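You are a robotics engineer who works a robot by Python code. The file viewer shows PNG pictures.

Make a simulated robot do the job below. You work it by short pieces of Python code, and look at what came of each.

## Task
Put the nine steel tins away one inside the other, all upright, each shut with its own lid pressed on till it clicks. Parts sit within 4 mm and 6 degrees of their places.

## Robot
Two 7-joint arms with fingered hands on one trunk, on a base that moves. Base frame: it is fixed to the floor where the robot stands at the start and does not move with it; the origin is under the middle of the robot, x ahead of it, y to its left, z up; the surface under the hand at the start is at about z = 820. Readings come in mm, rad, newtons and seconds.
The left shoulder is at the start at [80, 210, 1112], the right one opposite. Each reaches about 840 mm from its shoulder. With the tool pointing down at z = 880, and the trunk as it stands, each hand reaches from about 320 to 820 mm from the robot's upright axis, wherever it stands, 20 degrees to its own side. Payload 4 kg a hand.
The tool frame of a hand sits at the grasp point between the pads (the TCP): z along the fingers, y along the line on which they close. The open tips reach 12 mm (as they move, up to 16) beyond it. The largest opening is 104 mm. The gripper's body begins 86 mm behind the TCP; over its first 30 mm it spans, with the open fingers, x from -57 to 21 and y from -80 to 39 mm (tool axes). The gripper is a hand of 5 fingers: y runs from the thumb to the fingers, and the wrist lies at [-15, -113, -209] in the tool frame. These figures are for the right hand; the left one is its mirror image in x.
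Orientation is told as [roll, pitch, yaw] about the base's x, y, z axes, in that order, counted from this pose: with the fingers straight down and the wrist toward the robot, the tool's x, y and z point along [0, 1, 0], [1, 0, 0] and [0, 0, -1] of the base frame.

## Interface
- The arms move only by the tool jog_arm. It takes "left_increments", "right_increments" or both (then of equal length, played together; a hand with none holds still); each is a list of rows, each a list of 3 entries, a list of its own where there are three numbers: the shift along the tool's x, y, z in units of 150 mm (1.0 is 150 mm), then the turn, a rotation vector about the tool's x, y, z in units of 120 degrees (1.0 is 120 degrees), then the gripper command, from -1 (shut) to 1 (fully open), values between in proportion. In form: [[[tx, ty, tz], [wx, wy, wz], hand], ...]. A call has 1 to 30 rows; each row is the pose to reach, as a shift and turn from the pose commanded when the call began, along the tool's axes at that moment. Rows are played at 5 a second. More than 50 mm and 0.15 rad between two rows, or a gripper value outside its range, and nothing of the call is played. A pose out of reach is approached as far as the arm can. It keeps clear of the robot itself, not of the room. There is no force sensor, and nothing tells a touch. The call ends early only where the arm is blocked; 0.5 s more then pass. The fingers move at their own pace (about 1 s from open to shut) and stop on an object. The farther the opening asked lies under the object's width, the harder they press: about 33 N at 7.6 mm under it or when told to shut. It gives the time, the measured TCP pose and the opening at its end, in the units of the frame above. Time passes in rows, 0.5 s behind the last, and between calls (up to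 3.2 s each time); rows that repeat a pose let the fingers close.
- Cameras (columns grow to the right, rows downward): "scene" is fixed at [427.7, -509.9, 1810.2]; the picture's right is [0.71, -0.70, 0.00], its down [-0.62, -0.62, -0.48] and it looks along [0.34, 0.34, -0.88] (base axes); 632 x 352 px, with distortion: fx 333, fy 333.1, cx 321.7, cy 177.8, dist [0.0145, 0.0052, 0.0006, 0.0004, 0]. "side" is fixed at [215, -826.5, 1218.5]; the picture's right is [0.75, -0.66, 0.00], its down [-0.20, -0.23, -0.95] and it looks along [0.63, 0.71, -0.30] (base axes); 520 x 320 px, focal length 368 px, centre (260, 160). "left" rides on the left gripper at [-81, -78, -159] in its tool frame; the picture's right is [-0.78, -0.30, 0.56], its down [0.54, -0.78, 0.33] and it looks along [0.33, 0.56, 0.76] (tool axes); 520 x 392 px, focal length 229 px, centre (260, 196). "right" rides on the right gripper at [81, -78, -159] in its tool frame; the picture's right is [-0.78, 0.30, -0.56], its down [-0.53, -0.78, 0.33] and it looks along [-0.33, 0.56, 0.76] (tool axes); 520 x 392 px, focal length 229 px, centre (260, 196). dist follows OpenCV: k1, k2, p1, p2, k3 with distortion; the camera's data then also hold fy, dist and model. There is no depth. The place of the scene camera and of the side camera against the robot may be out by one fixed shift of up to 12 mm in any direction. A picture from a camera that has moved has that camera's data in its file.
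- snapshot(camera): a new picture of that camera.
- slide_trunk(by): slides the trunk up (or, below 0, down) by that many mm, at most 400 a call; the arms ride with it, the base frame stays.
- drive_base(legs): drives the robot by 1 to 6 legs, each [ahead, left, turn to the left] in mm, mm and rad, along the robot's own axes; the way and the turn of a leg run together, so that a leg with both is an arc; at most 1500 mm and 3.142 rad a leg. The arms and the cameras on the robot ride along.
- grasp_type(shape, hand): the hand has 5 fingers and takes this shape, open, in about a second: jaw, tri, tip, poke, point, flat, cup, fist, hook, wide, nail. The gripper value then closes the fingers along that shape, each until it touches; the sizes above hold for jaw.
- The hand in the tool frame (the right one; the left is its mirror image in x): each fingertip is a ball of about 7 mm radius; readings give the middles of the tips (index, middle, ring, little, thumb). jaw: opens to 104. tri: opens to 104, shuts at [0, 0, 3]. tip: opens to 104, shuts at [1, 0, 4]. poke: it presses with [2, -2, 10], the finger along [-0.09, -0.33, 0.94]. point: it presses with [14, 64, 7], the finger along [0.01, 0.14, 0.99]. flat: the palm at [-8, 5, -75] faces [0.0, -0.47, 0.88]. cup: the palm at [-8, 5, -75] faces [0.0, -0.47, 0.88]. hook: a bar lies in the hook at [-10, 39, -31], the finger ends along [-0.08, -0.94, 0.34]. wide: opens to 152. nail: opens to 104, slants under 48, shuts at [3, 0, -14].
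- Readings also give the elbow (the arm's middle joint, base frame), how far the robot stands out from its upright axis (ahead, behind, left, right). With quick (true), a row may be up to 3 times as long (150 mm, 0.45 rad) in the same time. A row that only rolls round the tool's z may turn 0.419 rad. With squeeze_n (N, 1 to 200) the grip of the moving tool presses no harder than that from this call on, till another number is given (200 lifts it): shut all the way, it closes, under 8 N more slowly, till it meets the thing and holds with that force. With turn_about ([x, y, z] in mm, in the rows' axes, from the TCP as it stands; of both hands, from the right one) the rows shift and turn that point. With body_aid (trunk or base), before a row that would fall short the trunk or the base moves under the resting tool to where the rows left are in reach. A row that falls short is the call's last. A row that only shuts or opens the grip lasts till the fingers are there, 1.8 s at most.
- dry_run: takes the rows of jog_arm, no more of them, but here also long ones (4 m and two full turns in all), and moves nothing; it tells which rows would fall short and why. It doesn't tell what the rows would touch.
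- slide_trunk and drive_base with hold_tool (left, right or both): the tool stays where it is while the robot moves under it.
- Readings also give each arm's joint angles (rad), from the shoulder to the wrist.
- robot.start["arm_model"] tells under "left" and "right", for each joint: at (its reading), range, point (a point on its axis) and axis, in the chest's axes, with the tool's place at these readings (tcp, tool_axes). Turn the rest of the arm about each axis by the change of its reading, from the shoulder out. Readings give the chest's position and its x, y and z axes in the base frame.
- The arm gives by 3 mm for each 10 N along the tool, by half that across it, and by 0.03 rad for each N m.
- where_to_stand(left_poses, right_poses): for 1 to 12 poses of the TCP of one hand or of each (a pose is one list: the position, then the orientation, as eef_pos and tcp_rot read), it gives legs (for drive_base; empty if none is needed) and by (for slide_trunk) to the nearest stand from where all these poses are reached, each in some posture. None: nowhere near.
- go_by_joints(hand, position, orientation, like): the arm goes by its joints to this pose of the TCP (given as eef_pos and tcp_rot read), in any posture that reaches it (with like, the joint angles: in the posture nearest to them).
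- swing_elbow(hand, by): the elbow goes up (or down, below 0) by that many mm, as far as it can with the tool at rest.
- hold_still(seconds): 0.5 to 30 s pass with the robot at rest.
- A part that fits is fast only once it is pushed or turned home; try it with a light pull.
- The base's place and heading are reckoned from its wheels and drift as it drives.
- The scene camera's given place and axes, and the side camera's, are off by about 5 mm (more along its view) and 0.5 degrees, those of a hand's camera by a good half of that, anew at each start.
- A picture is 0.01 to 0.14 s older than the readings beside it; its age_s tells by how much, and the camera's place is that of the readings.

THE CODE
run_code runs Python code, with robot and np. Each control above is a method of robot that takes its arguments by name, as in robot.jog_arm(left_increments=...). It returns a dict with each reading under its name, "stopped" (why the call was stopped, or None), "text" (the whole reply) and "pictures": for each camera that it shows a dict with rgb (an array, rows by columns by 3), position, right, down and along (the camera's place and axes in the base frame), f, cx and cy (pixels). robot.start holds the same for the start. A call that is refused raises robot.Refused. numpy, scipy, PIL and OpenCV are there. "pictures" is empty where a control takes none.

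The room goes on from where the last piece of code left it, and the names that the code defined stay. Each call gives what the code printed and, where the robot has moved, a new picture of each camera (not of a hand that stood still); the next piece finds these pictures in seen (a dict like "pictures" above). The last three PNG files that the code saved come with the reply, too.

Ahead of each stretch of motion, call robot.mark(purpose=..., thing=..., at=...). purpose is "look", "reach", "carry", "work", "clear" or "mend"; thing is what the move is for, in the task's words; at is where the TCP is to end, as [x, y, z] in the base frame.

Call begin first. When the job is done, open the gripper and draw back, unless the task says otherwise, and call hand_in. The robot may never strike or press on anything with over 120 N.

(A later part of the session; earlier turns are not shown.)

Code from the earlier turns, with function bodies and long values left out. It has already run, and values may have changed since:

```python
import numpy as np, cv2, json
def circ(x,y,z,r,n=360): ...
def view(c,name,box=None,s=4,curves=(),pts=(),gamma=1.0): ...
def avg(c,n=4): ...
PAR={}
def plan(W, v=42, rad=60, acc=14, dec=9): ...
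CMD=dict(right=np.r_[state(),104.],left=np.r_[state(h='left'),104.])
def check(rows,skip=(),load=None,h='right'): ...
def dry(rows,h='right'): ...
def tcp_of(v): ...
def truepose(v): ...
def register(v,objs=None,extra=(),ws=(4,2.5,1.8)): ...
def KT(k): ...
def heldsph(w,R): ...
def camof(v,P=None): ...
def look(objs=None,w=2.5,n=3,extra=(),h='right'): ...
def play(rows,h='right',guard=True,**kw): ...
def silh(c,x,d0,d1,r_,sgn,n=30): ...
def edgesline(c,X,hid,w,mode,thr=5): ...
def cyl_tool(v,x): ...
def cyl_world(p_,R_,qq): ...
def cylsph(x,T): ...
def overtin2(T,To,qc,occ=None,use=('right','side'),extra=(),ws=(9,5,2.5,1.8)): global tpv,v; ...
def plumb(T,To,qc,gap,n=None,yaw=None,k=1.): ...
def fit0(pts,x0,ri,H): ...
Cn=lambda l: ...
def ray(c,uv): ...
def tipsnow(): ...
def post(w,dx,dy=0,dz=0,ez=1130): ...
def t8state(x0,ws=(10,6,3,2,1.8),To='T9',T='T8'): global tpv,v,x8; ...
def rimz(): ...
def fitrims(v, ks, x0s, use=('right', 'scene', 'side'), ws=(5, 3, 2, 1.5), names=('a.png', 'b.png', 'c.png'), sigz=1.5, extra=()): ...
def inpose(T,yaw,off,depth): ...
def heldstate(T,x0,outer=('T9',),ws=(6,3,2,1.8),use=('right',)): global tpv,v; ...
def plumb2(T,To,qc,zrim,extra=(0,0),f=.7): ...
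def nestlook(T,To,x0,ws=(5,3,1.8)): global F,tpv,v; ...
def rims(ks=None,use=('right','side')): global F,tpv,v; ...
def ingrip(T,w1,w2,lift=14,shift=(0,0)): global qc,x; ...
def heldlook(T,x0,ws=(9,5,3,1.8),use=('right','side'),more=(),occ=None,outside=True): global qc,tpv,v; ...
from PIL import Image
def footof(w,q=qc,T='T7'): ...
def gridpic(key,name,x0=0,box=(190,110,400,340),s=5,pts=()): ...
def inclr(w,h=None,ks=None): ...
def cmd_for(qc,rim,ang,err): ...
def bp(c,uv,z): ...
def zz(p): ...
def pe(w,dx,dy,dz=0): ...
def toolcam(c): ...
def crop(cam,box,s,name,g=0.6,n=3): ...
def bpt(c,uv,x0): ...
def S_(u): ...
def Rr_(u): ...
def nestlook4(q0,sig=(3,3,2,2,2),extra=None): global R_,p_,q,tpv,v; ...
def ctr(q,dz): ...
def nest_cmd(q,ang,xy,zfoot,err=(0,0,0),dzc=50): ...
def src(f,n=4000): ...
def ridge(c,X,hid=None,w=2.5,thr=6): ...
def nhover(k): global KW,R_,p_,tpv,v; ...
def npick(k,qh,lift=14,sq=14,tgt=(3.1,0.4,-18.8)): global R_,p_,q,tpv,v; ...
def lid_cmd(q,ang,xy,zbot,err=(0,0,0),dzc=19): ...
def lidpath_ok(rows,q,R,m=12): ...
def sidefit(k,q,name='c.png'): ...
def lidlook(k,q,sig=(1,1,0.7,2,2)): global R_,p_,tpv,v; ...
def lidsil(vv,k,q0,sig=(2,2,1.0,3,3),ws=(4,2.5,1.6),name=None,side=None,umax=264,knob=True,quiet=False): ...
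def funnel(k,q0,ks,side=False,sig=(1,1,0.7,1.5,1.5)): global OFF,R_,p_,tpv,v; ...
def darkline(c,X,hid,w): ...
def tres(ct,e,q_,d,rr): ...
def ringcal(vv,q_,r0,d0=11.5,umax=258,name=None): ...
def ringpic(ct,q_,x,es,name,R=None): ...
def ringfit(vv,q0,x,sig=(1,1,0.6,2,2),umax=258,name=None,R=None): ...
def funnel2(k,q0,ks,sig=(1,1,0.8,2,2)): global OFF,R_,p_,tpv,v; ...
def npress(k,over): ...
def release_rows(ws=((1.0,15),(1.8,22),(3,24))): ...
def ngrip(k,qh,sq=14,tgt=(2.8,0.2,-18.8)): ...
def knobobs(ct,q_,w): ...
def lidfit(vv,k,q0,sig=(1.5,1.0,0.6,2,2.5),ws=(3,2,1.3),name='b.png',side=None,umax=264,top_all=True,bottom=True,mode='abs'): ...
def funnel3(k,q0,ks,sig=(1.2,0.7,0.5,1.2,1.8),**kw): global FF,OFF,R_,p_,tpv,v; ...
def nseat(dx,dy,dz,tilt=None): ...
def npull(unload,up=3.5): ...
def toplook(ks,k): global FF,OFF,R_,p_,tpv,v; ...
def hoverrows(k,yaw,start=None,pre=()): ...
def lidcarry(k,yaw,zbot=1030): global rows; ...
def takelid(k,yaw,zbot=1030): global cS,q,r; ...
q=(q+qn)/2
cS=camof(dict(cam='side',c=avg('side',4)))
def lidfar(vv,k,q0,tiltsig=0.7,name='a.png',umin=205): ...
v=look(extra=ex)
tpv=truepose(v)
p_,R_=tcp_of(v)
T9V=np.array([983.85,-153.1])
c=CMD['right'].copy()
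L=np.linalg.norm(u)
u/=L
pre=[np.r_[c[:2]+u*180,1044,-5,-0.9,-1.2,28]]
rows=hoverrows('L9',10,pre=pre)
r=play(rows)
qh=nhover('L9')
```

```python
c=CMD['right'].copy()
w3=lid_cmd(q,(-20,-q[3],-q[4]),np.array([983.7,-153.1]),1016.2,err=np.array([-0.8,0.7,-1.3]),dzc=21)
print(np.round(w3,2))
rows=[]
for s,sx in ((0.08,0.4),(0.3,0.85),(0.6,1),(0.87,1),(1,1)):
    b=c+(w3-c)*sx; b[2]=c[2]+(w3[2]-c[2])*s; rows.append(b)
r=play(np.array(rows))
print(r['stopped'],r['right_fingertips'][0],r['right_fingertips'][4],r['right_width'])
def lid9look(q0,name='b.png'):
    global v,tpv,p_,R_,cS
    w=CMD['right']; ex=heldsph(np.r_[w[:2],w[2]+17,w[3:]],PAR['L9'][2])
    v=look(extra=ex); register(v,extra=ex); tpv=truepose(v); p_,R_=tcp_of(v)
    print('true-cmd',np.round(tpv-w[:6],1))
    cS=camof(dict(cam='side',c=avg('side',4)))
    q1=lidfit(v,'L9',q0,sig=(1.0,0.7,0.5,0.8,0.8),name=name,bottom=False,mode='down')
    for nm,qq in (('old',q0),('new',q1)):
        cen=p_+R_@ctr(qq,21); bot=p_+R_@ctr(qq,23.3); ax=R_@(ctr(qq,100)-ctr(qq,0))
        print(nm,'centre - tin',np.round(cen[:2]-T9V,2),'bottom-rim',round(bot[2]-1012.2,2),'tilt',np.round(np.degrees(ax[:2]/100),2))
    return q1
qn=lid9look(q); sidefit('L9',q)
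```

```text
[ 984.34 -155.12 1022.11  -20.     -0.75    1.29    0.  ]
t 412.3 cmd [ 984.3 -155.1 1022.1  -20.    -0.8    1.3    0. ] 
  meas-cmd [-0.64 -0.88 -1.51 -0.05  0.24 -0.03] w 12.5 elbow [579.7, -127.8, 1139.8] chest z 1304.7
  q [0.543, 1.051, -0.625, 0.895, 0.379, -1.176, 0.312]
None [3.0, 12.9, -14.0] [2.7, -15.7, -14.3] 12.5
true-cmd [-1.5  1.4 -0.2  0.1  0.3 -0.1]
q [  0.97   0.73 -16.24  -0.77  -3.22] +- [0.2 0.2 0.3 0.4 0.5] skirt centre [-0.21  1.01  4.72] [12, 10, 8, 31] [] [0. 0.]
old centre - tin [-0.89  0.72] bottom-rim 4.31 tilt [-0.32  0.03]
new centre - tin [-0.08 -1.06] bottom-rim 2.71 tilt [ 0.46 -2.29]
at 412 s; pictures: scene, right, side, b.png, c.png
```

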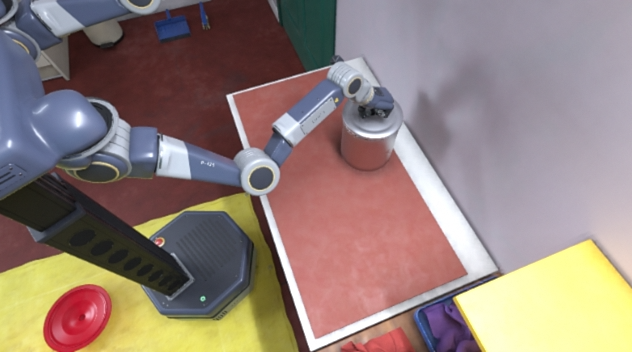

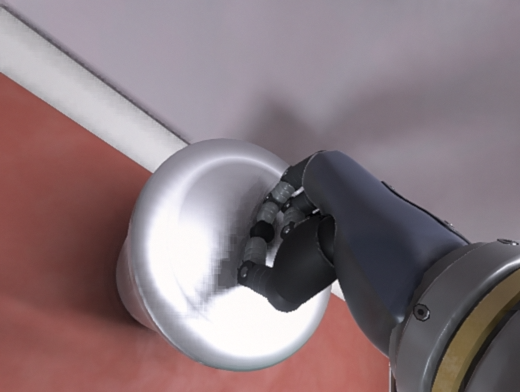

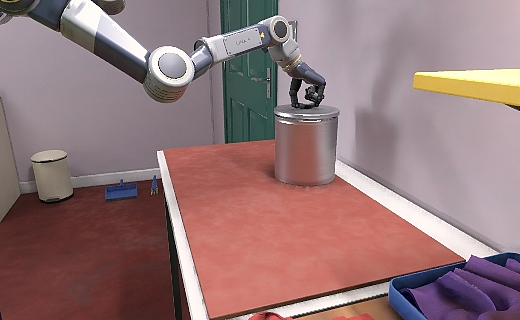

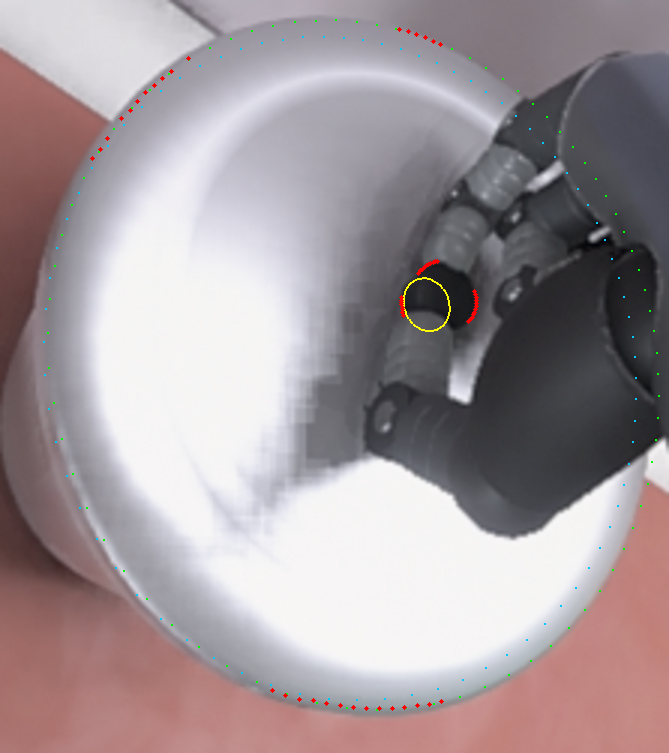

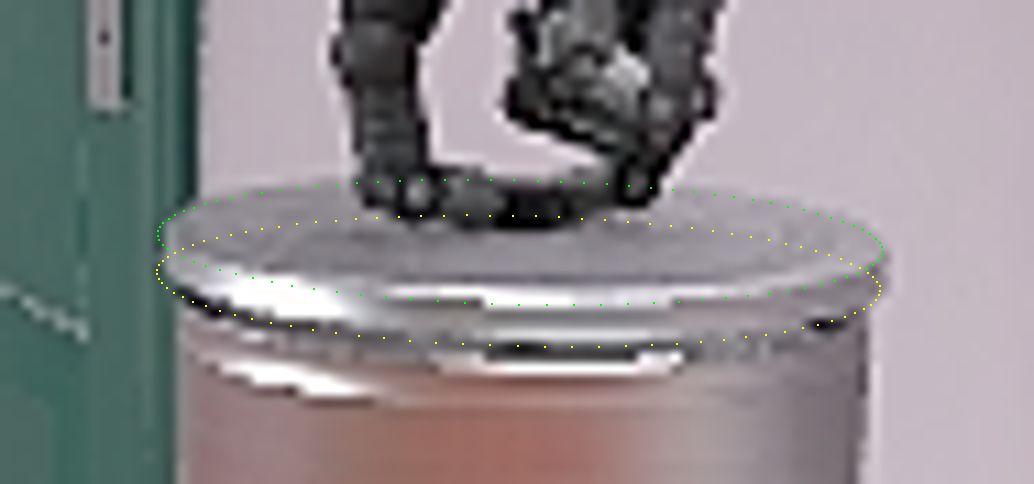

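```python
q1=lidfit(v,'L9',q,sig=(1.0,0.7,0.5,0.8,0.8),name='b.png')
cen=p_+R_@ctr(q1,21); print('check',np.round(cen[:2]-T9V,2))
off=0.5*(cen[:2]-T9V)+0.5*np.array([-0.89,0.72]); print(off)
if np.abs(off-np.array([-0.89,0.72])).max()<0.5:
    r=nseat(-0.7*off[0],-0.8*off[1],8.7)
    w=CMD['right']; ex=heldsph(np.r_[w[:2],w[2]+17,w[3:]],PAR['L9'][2])
    v=look(extra=ex); register(v,extra=ex); tpv=truepose(v); p_,R_=tcp_of(v)
    print('true-cmd',np.round(tpv-w[:6],1))
    qn=lidfit(v,'L9',q,sig=(1.2,0.8,0.6,1.2,1.2),name='b.png')
    for nm,qq in (('old',q),('new',qn)):
        cen=p_+R_@ctr(qq,21); bot=p_+R_@ctr(qq,23.3); ax=R_@(ctr(qq,100)-ctr(qq,0))
        print(nm,'centre - tin',np.round(cen[:2]-T9V,2),'bottom-rim',round(bot[2]-1012.2,2),'tilt',np.round(np.degrees(ax[:2]/100),2))
    sidefit('L9',qn)
```

```text
q [  1.66  -0.1  -17.78   0.67  -1.22] +- [0.1 0.1 0.2 0.3 0.4] skirt centre [ 1.21 -0.34  3.22] [12, 10, 8, 59, 13] [] [0. 0.]
check [-0.89  0.7 ]
[-0.89  0.71]
t 413.7 cmd [ 985.  -155.7 1013.4  -20.    -0.8    1.3    0. ] 
  meas-cmd [-0.57 -2.01 -1.81  0.01  0.18  0.02] w 12.5 elbow [576.5, -127.9, 1135.8] chest z 1304.7
  q [0.543, 1.037, -0.625, 0.887, 0.374, -1.157, 0.309]
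None [3.0, 12.9, -14.0] [2.7, -15.7, -14.3] 12.5
true-cmd [-2.   0.4  0.   0.1  0.2 -0. ]
q [  1.74  -0.1  -17.81   0.67  -1.26] +- [0.1 0.1 0.2 0.3 0.4] skirt centre [ 1.28 -0.35  3.19] [12, 10, 7, 59, 14] [] [0. 0.]
old centre - tin [-0.76 -0.82] bottom-rim -4.16 tilt [-0.23  0.06]
new centre - tin [-0.74 -0.76] bottom-rim -4.21 tilt [-0.14  0.07]
at 414 s; pictures: scene, right, side, b.png, c.png
```

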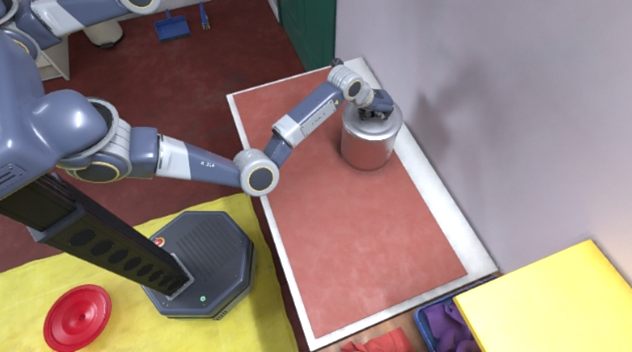

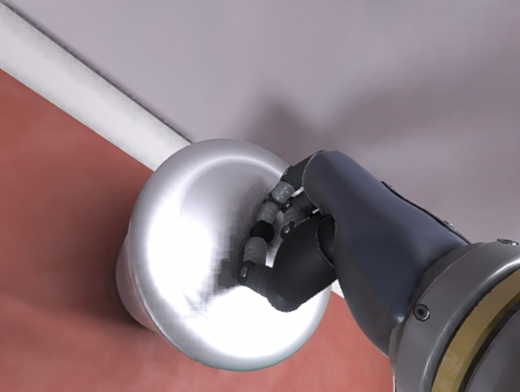

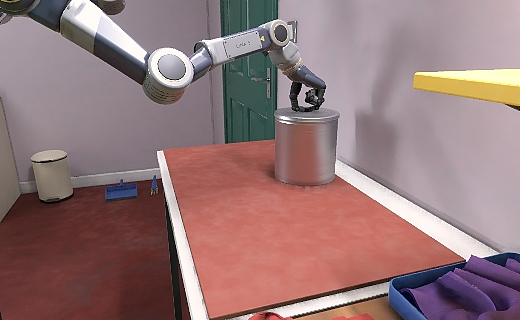

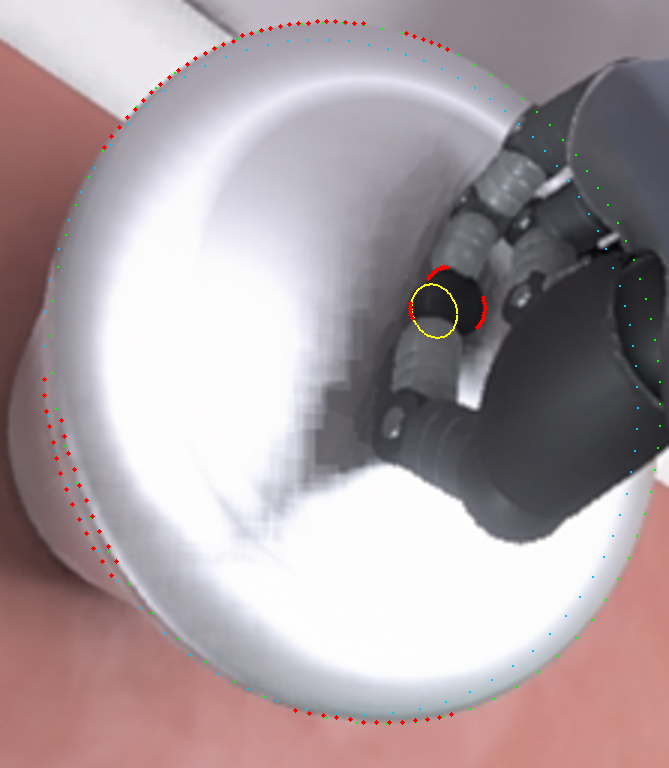

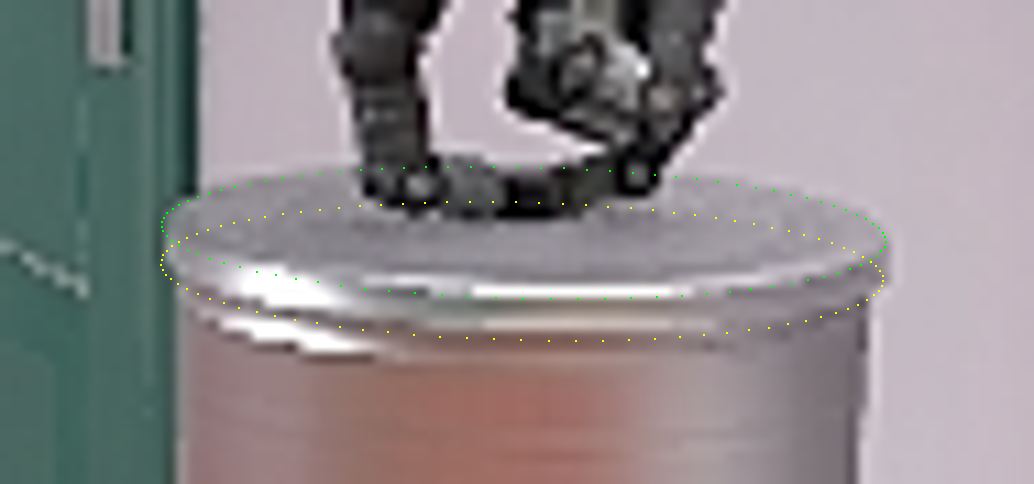

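```python
r=npress('L9',20.0)
def l9(q0,sig=(1.5,1.0,1.0,1.5,1.5)):
    global v,tpv,p_,R_
    w=CMD['right']; ex=heldsph(np.r_[w[:2],1013+17,w[3:]],PAR['L9'][2])
    v=look(extra=ex); register(v,extra=ex); tpv=truepose(v); p_,R_=tcp_of(v)
    print('true-cmd',np.round(tpv-w[:6],1))
    qq=lidfit(v,'L9',q0,sig=sig,name='b.png')
    cen=p_+R_@ctr(qq,21); bot=p_+R_@ctr(qq,23.3); ax=R_@(ctr(qq,100)-ctr(qq,0))
    print('centre - tin',np.round(cen[:2]-T9V,2),'bottom-rim',round(bot[2]-1012.2,2),'tilt',np.round(np.degrees(ax[:2]/100),2))
    sidefit('L9',qq)
    return qq
qp=l9(qn)
```

```text
t 415.3 cmd [ 985.  -155.7  993.4  -20.    -0.8    1.3    0. ] 
  meas-cmd [ 0.13 -1.71 13.99 -0.09 -0.91  0.19] w 13.9 elbow [577.3, -127.8, 1133.9] chest z 1307.5
  q [0.546, 1.031, -0.649, 0.866, 0.38, -1.108, 0.323]
None [3.4, 12.9, -15.1] [2.7, -13.9, -15.9] 13.9
true-cmd [ 0.6  0.1 15.   0.  -0.8  0.1]
q [  1.8   -0.19 -18.72   1.01  -1.7 ] +- [0.2 0.1 0.3 0.3 0.4] skirt centre [ 1.18 -0.56  2.27] [12, 10, 7, 56, 13] [] [0. 0.]
centre - tin [ 1.63 -1.14] bottom-rim -8.35 tilt [ 0.45 -0.49]
at 415 s; pictures: scene, right, left, side, b.png, c.png
```

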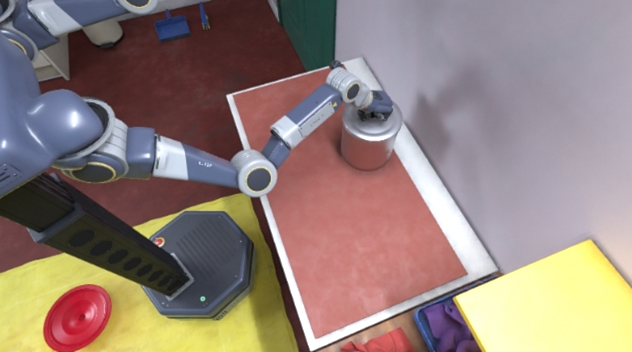

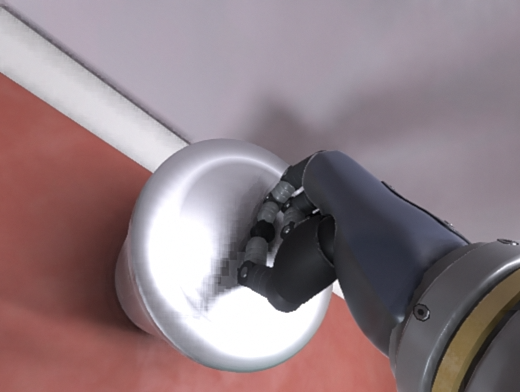

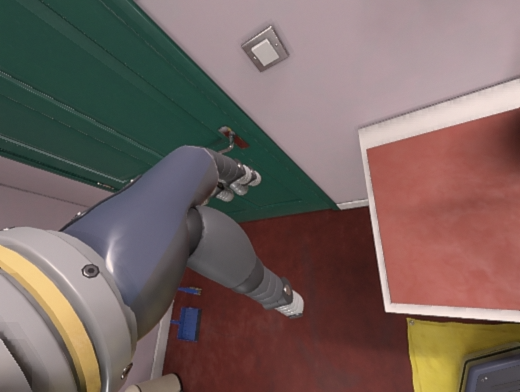

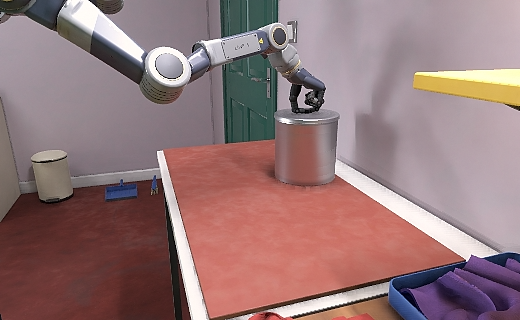

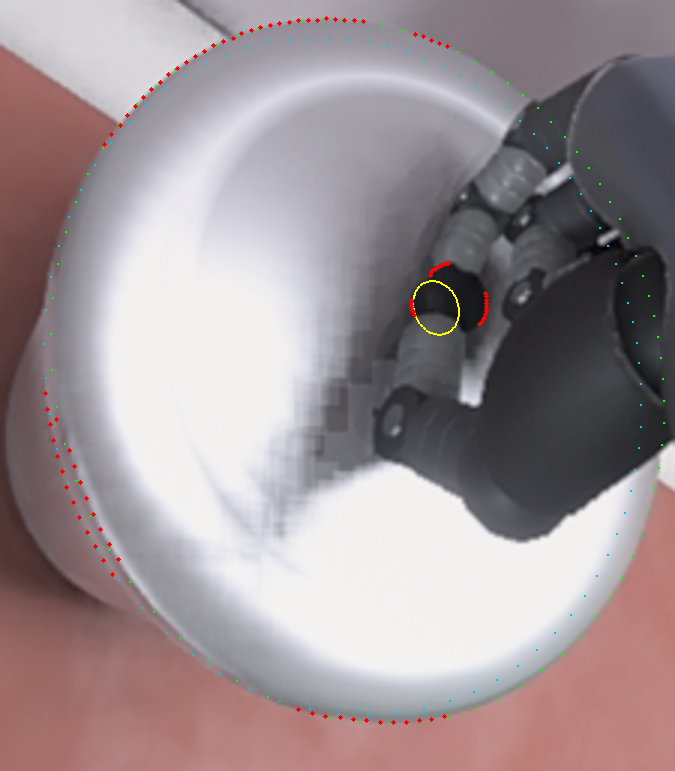

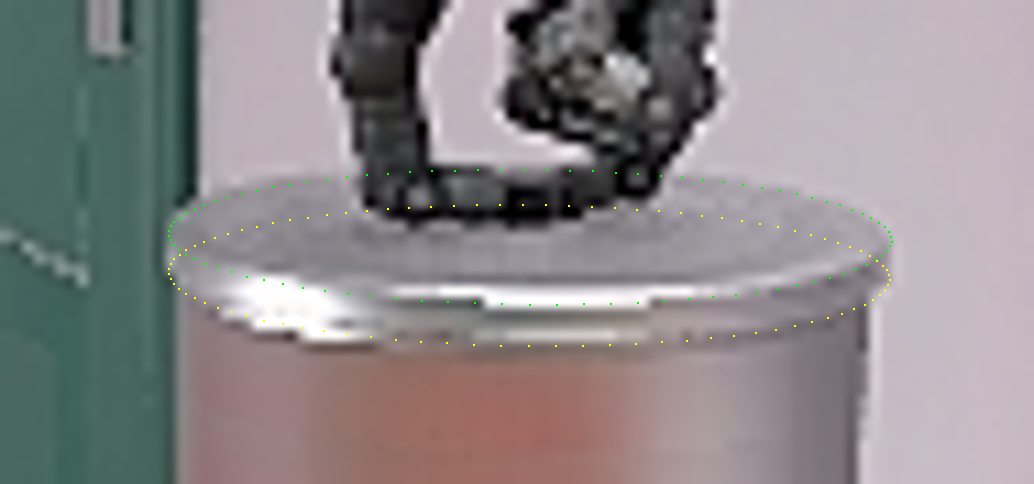

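```python
r=npull(16.3)
qp2=l9(qp+np.array([0,0,1.5,0,0]))
```

```text
t 416.6 cmd [ 985.  -155.7 1013.2  -20.    -0.8    1.3    0. ] 
  meas-cmd [ 0.23 -2.01 -1.11 -0.04  0.01  0.2 ] w 12.7 elbow [574.6, -127.1, 1140.7] chest z 1306.4
  q [0.55, 1.038, -0.644, 0.881, 0.386, -1.141, 0.318]
None [3.6, 12.5, -14.1] [2.7, -13.9, -15.9] 12.7
true-cmd [-0.9  0.2 -1.   0.1  0.   0. ]
q [  1.59   0.11 -17.95   1.34  -0.46] +- [0.1 0.1 0.3 0.3 0.5] skirt centre [ 1.43 -0.38  3.05] [12, 10, 8, 60, 19] [] [0. 0.]
centre - tin [ 0.39 -0.87] bottom-rim -5.35 tilt [-0.3   1.02]
at 417 s; pictures: scene, right, left, side, b.png, c.png
```

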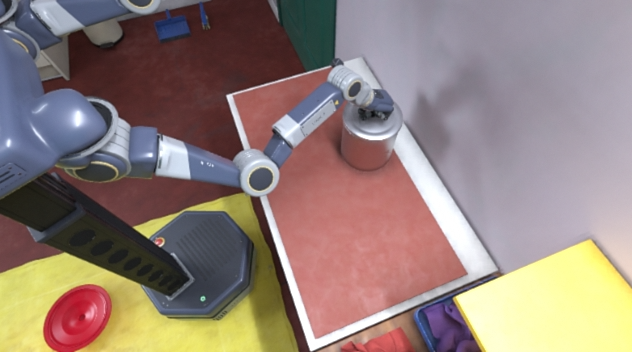

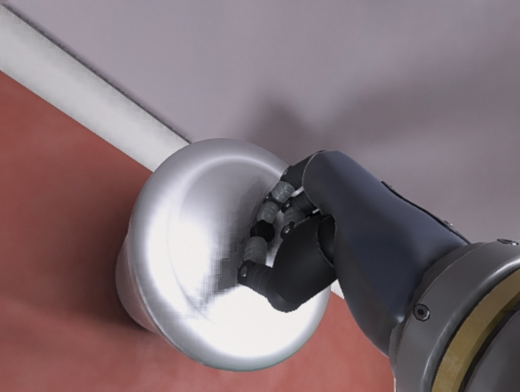

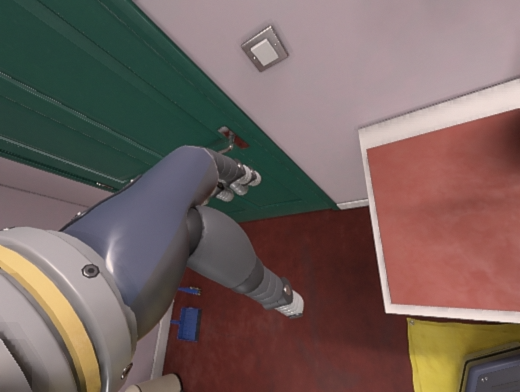

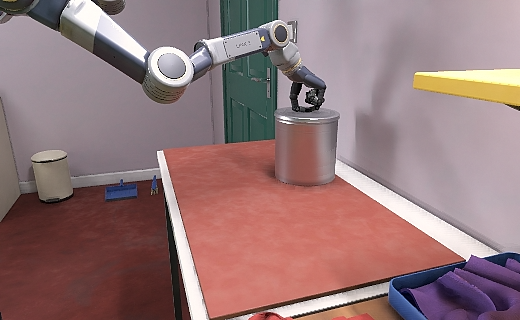

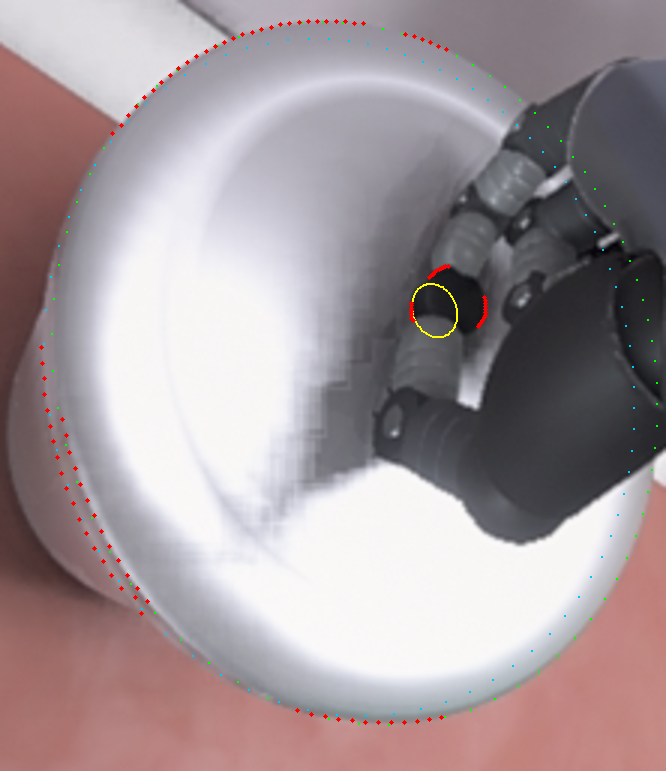

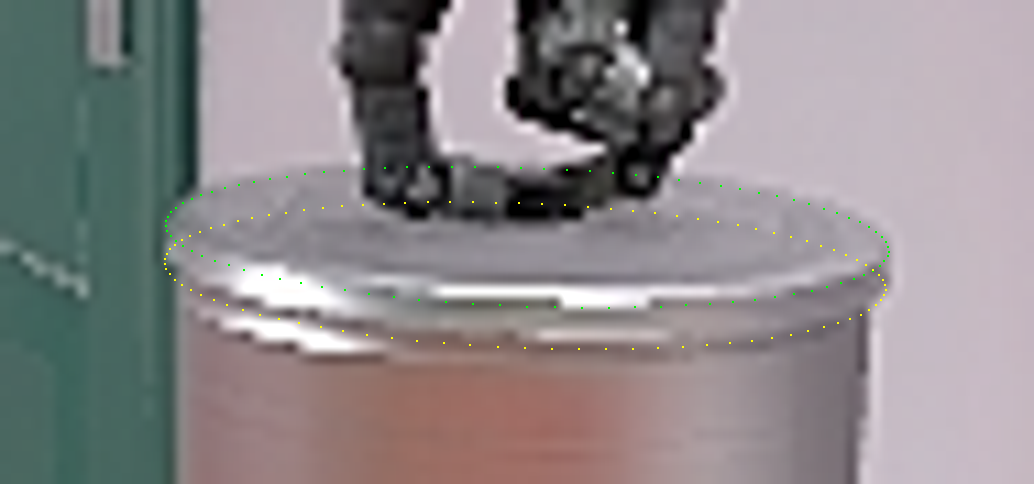

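```python
c=CMD['right'].copy()
robot.mark(purpose='work',thing='press lid 9 (the largest) home on tin 9',at=[984.0,-155.0,1008.0])
rows=[]
for dz,sx in ((0.3,0.6),(2.5,0.85),(6,1),(9.5,1),(13,1),(16.5,1),(20,1),(22.5,1)):
    rows.append(np.r_[c[0]-1.5*sx,c[1]+0.9*sx,c[2]-dz,c[3:]])
r=play(np.array(rows))
print(r['stopped'],r['right_fingertips'][0],r['right_fingertips'][4],r['right_width'])
qp=l9(qp)
```

```text
t 418.5 cmd [ 983.5 -154.8  990.7  -20.    -0.8    1.3    0. ] 
  meas-cmd [ 0.93 -2.21 16.29 -0.14 -1.14  0.37] w 14.4 elbow [571.1, -126.7, 1134.4] chest z 1307.5
  q [0.548, 1.019, -0.642, 0.88, 0.372, -1.107, 0.321]
None [3.1, 13.3, -14.3] [2.3, -13.6, -16.8] 14.4
true-cmd [-0.1  1.1 16.4  0.1 -1.2  0.3]
q [  1.82   0.55 -19.17   1.5   -1.54] +- [0.1 0.1 0.3 0.3 0.4] skirt centre [ 1.25 -0.    1.81] [12, 11, 7, 60, 17] [] [0. 0.]
centre - tin [0.06 0.65] bottom-rim -9.13 tilt [ 0.39 -0.13]
at 419 s; pictures: scene, right, side, b.png, c.png
```

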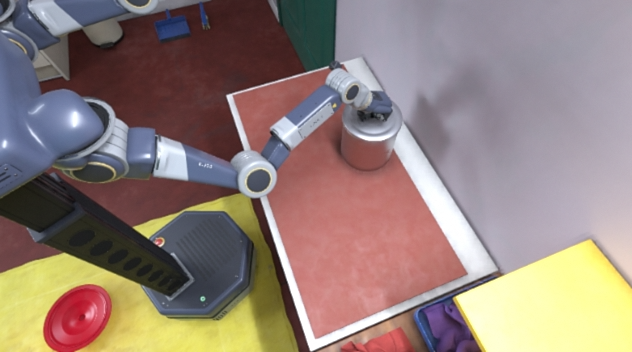

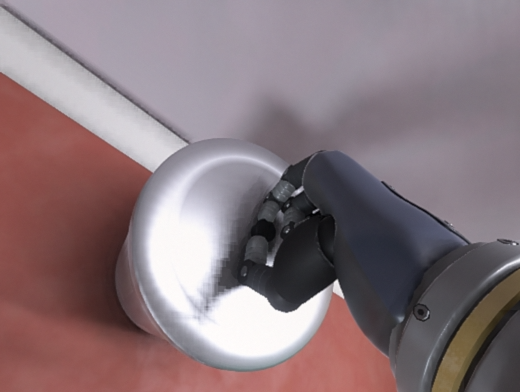

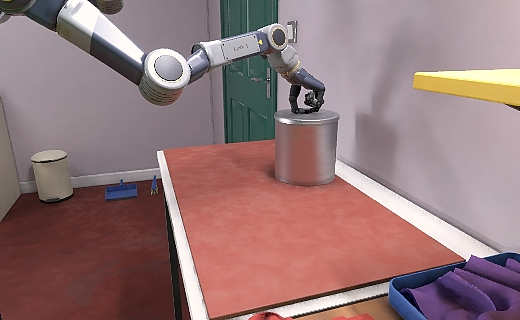

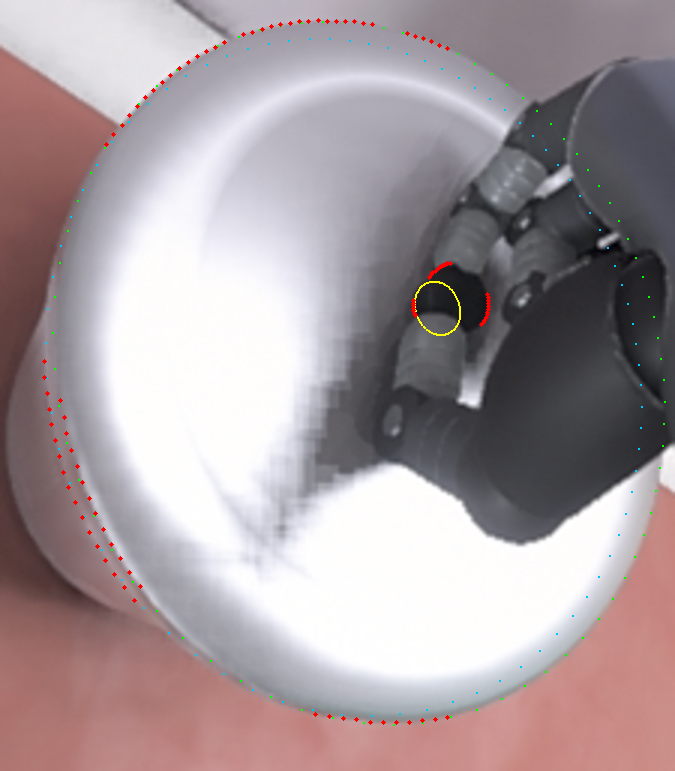

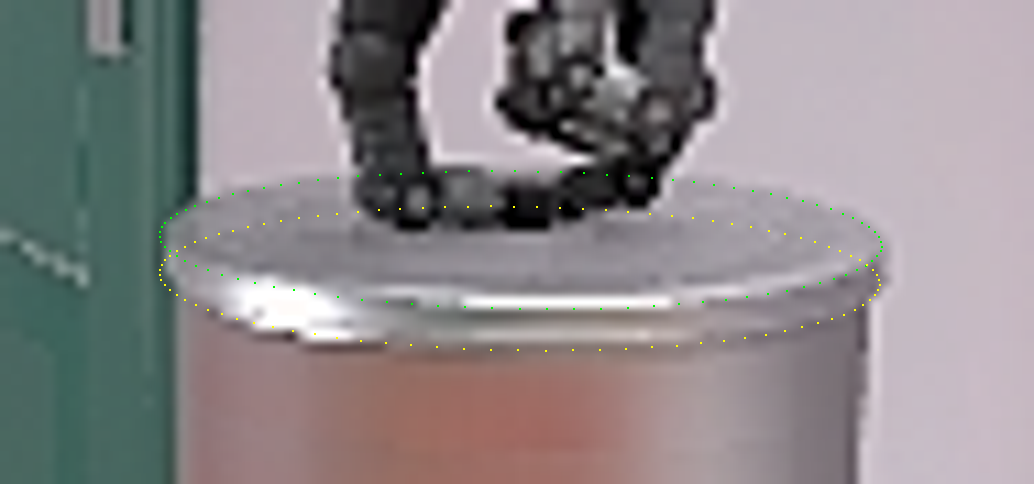

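```python
r=npull(18.3)
qp2=l9(qp+np.array([0,0,1.5,0,0]))
```

```text
t 419.4 cmd [ 983.5 -154.8 1012.5  -20.    -0.8    1.3    0. ] 
  meas-cmd [ 0.13 -2.11 -4.51 -0.1   0.18  0.14] w 12.6 elbow [577.4, -128.7, 1137.5] chest z 1306.6
  q [0.548, 1.028, -0.639, 0.89, 0.374, -1.143, 0.319]
None [3.2, 13.4, -14.4] [3.2, -13.8, -16.1] 12.6
true-cmd [-0.9 -0.6 -3.9 -0.   0.1 -0.1]
q [  1.59   0.56 -17.65   0.24  -1.38] +- [0.2 0.2 0.3 0.3 0.4] skirt centre [1.08 0.48 3.34] [12, 10, 7, 57, 10] [] [0. 0.]
centre - tin [-0.45 -1.36] bottom-rim -9.23 tilt [ 0.3  -0.29]
at 419 s; pictures: scene, left, side, b.png, c.png
```

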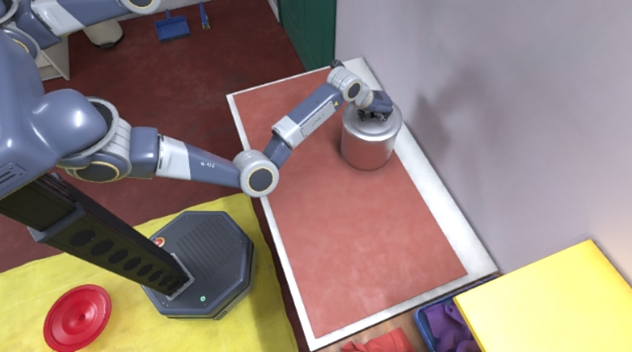

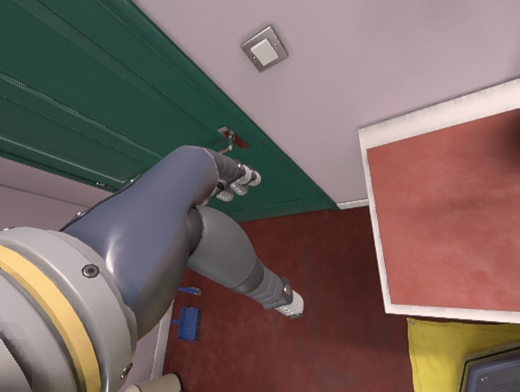

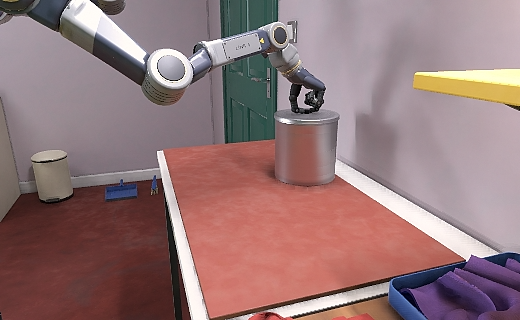

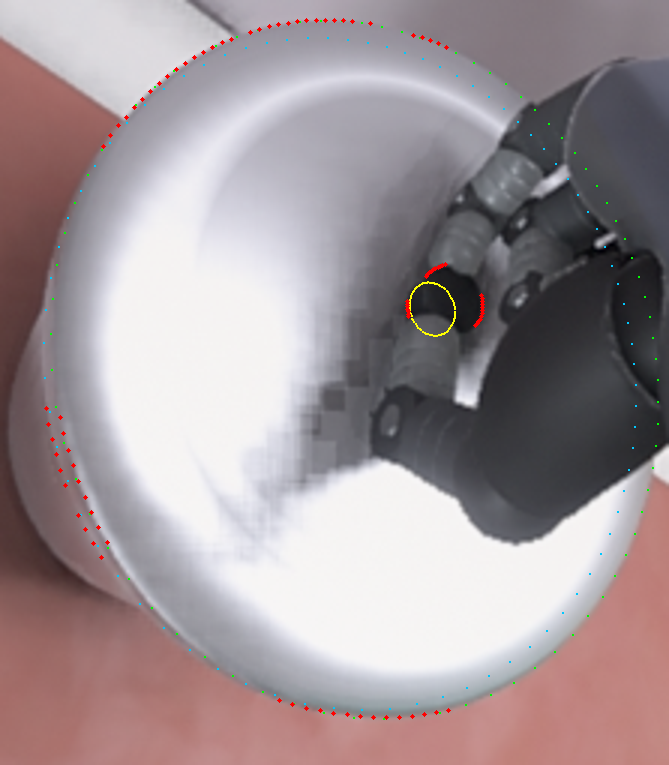

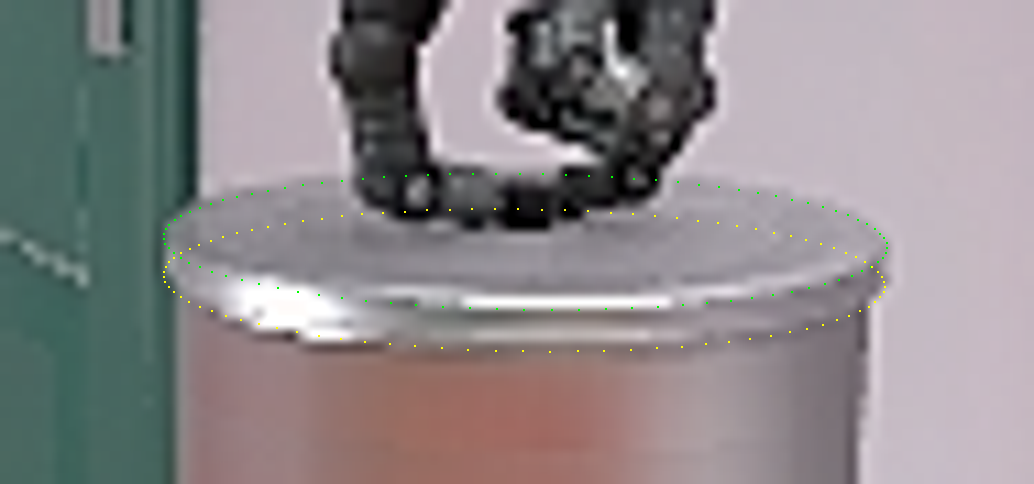

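```python
c=CMD['right'].copy()
robot.mark(purpose='clear',thing='the nine shut, nested tins',at=[800.0,-150.0,1130.0])
rows=[]
for dz,w in [(-2.4,0),(-3.7,14),(-3.3,22),(-1.6,24)]:
    rows.append(np.r_[c[:2],c[2]+dz,c[3:6],w])
s0=rows[-1].copy()
W=[s0,np.r_[c[0]-4,c[1],c[2]+55,c[3:6],36],np.r_[800,-150,1130,-22,0,0,104]]
rr_=plan(W,v=38,rad=45,acc=7,dec=9)
rows=np.vstack([rows,rr_]); print(np.round(rows,1))
r=play(rows,squeeze_n=200)
print(r['stopped'],r['right_width'])
```

```text
[[ 983.5 -154.8 1010.1  -20.    -0.8    1.3    0. ]
 [ 983.5 -154.8 1008.8  -20.    -0.8    1.3   14. ]
 [ 983.5 -154.8 1009.2  -20.    -0.8    1.3   22. ]
 [ 983.5 -154.8 1010.9  -20.    -0.8    1.3   24. ]
 [ 983.2 -154.8 1014.9  -20.    -0.8    1.3   24.8]
 [ 982.3 -154.8 1025.7  -20.    -0.8    1.3   27.2]
 [ 978.6 -154.7 1043.1  -20.    -0.7    1.3   31.6]
 [ 966.1 -154.4 1064.1  -20.2   -0.7    1.2   39.5]
 [ 939.8 -153.7 1081.2  -20.4   -0.6    1.    51. ]
 [ 904.8 -152.8 1093.5  -20.8   -0.4    0.8   64.3]
 [ 869.3 -151.8 1105.9  -21.2   -0.3    0.5   77.8]
 [ 839.4 -151.1 1116.3  -21.6   -0.2    0.3   89.1]
 [ 817.9 -150.5 1123.8  -21.8   -0.1    0.1   97.2]
 [ 804.8 -150.1 1128.3  -21.9   -0.     0.   102.2]
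 [ 800.  -150.  1130.   -22.     0.     0.   104. ]]
t 423.3 cmd [ 800. -150. 1130.  -22.    0.    0.  104.] 
  meas-cmd [ 0.3  -3.7  -2.5   0.11 -0.29  0.06] w 91.1 elbow [503.5, -166.3, 1101.7] chest z 1306.4
  q [0.873, 0.883, -0.616, 1.782, 0.421, -1.824, 0.354]
None 91.1
at 423 s; pictures: scene, right, side
```

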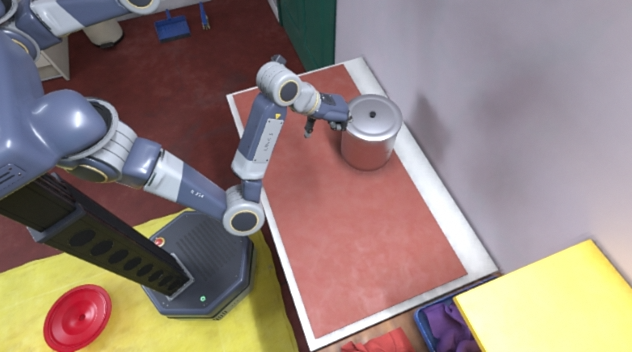

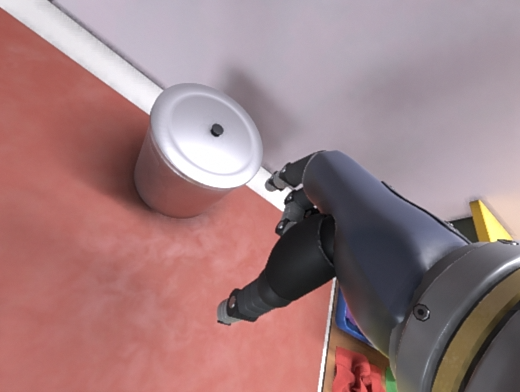

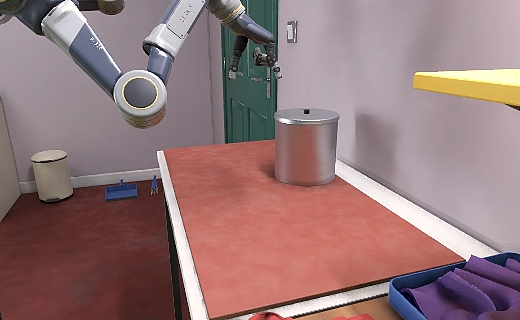

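```python
cS=camof(dict(cam='side',c=avg('side',6)))
cur=[(circ(983.85,-153.1,1012.2+1.3,90.5,90),2),(circ(983.85,-153.1,1012.2-8.7,90.7,90),1)]
view(cS,'a.png',box=(262,95,352,195),s=10,curves=cur,gamma=0.8)
s0=robot.start['pictures']['scene']['rgb']; s1=robot.snapshot(camera='scene')['pictures']['scene']['rgb']
t0=robot.start['pictures']['side']['rgb']; t1=robot.snapshot(camera='side')['pictures']['side']['rgb']
Image.fromarray(np.vstack([s0,s1]).astype(np.uint8)).resize((632*2,704*2),Image.LANCZOS).save('b.png')
Image.fromarray(np.vstack([t0,t1]).astype(np.uint8)).resize((520*2,640*2),Image.LANCZOS).save('c.png')
```

```text
at 427 s; pictures: a.png, b.png, c.png
```

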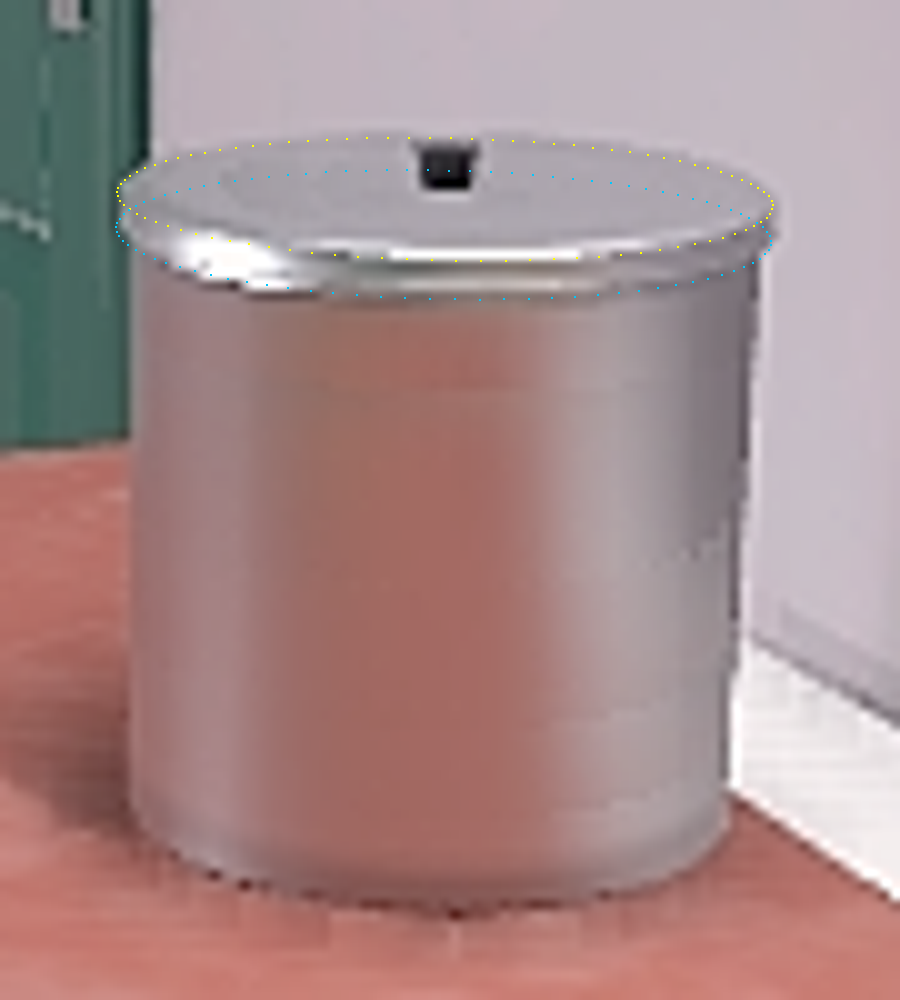

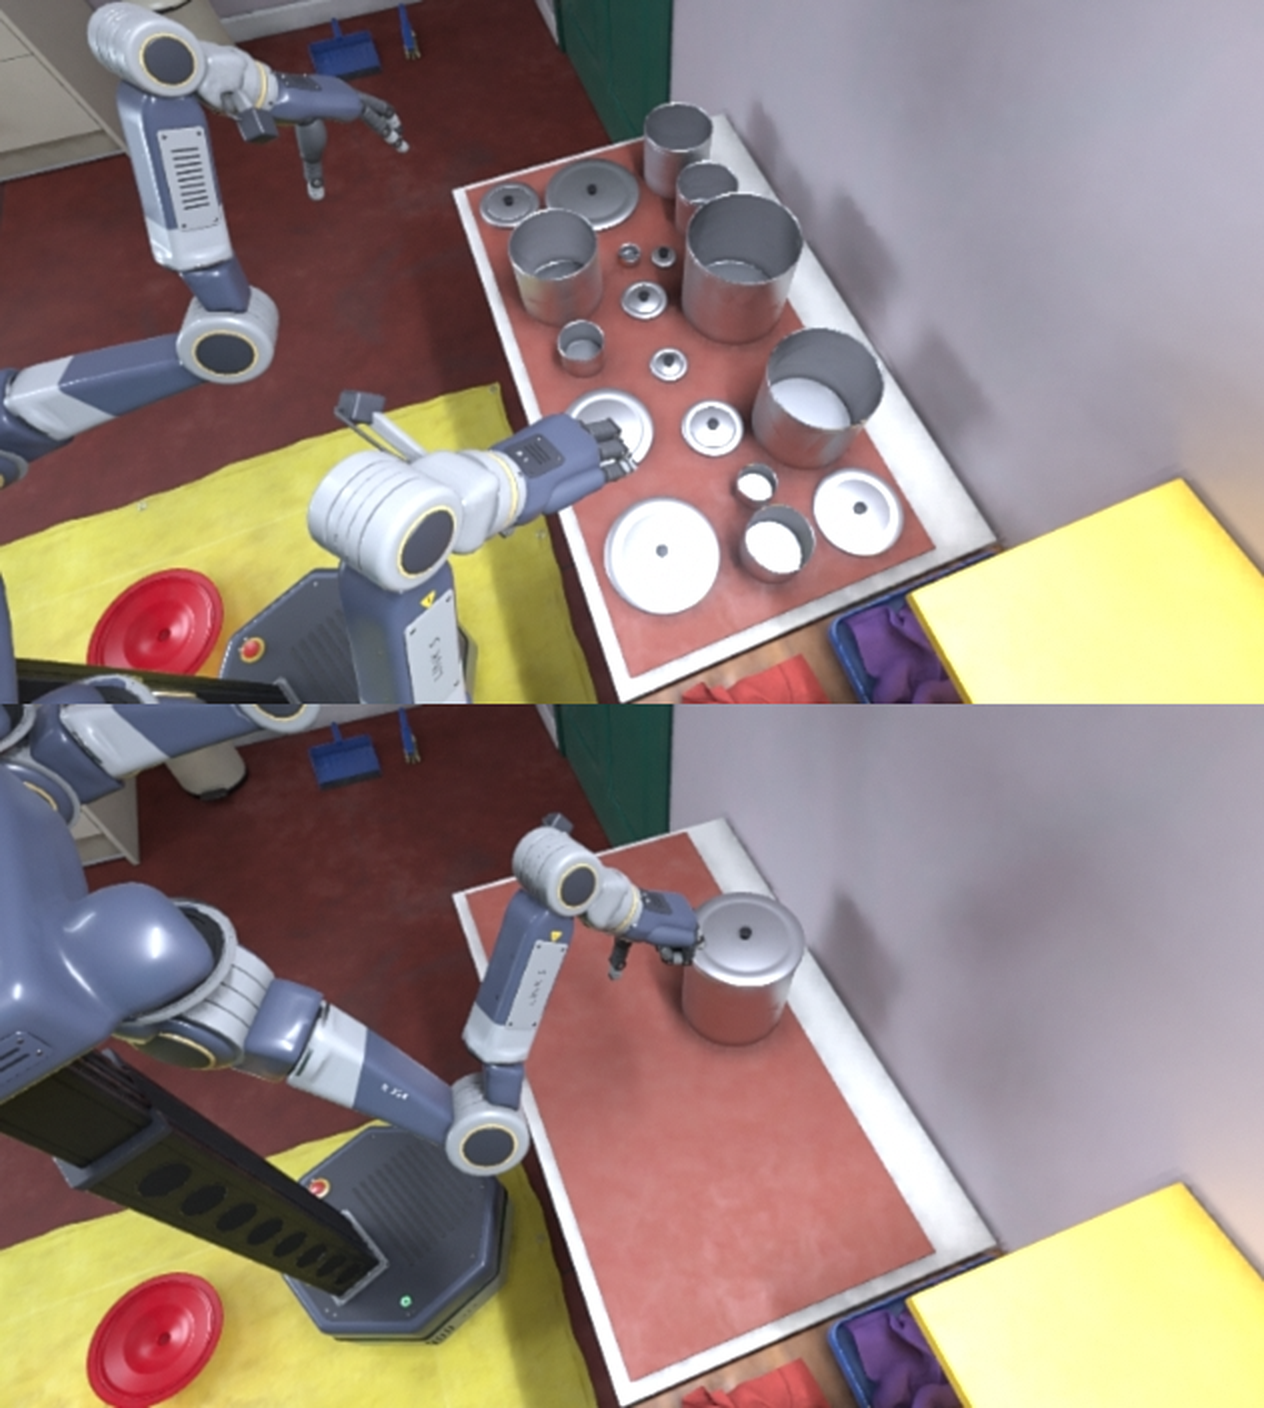

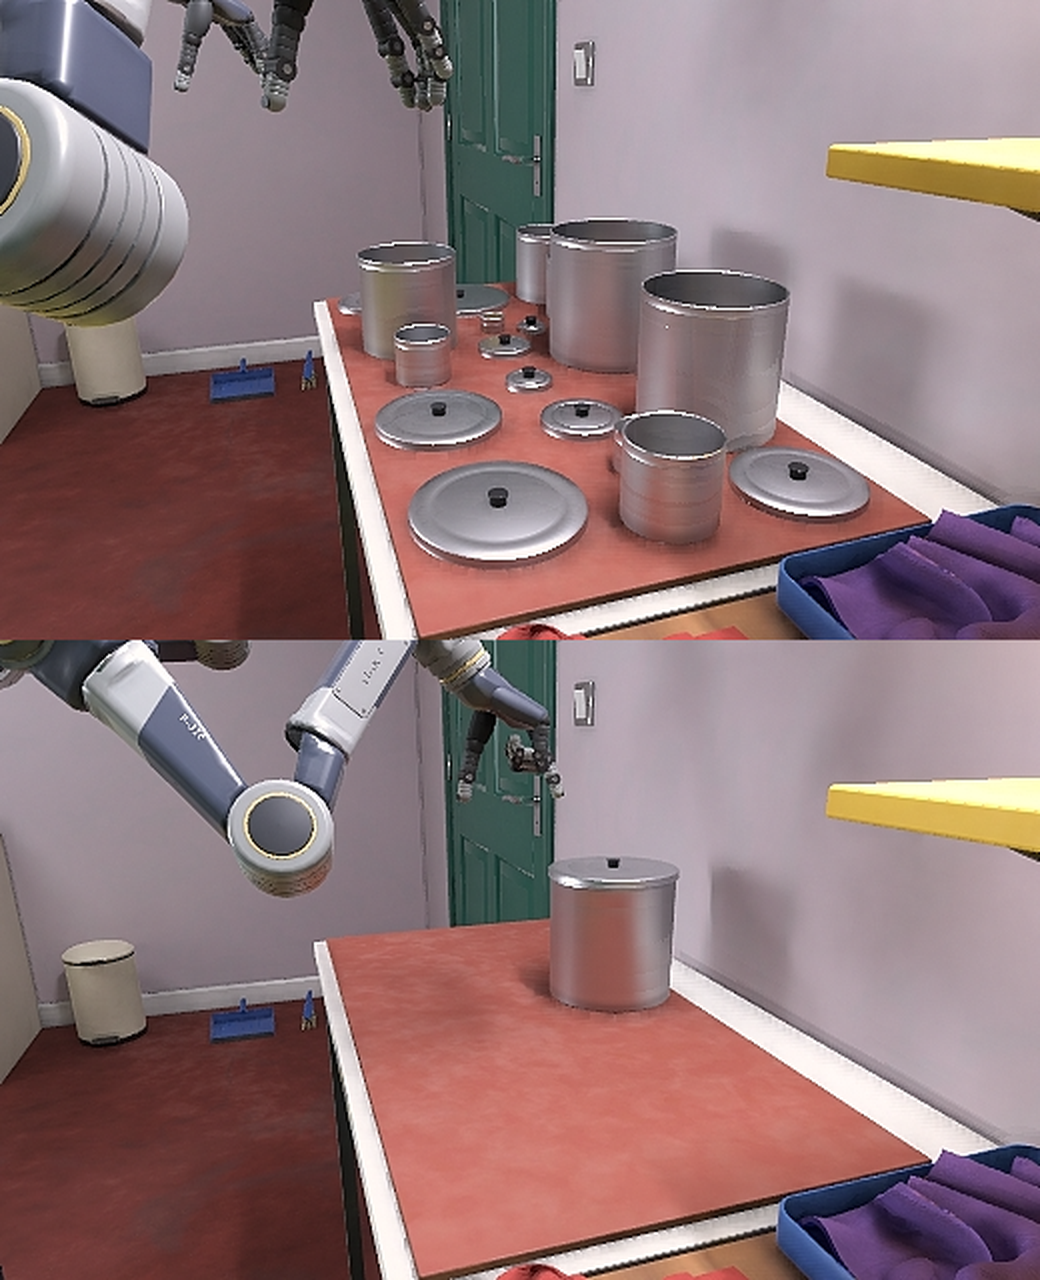

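Request:
hand_in()

```text
Handed in.
```

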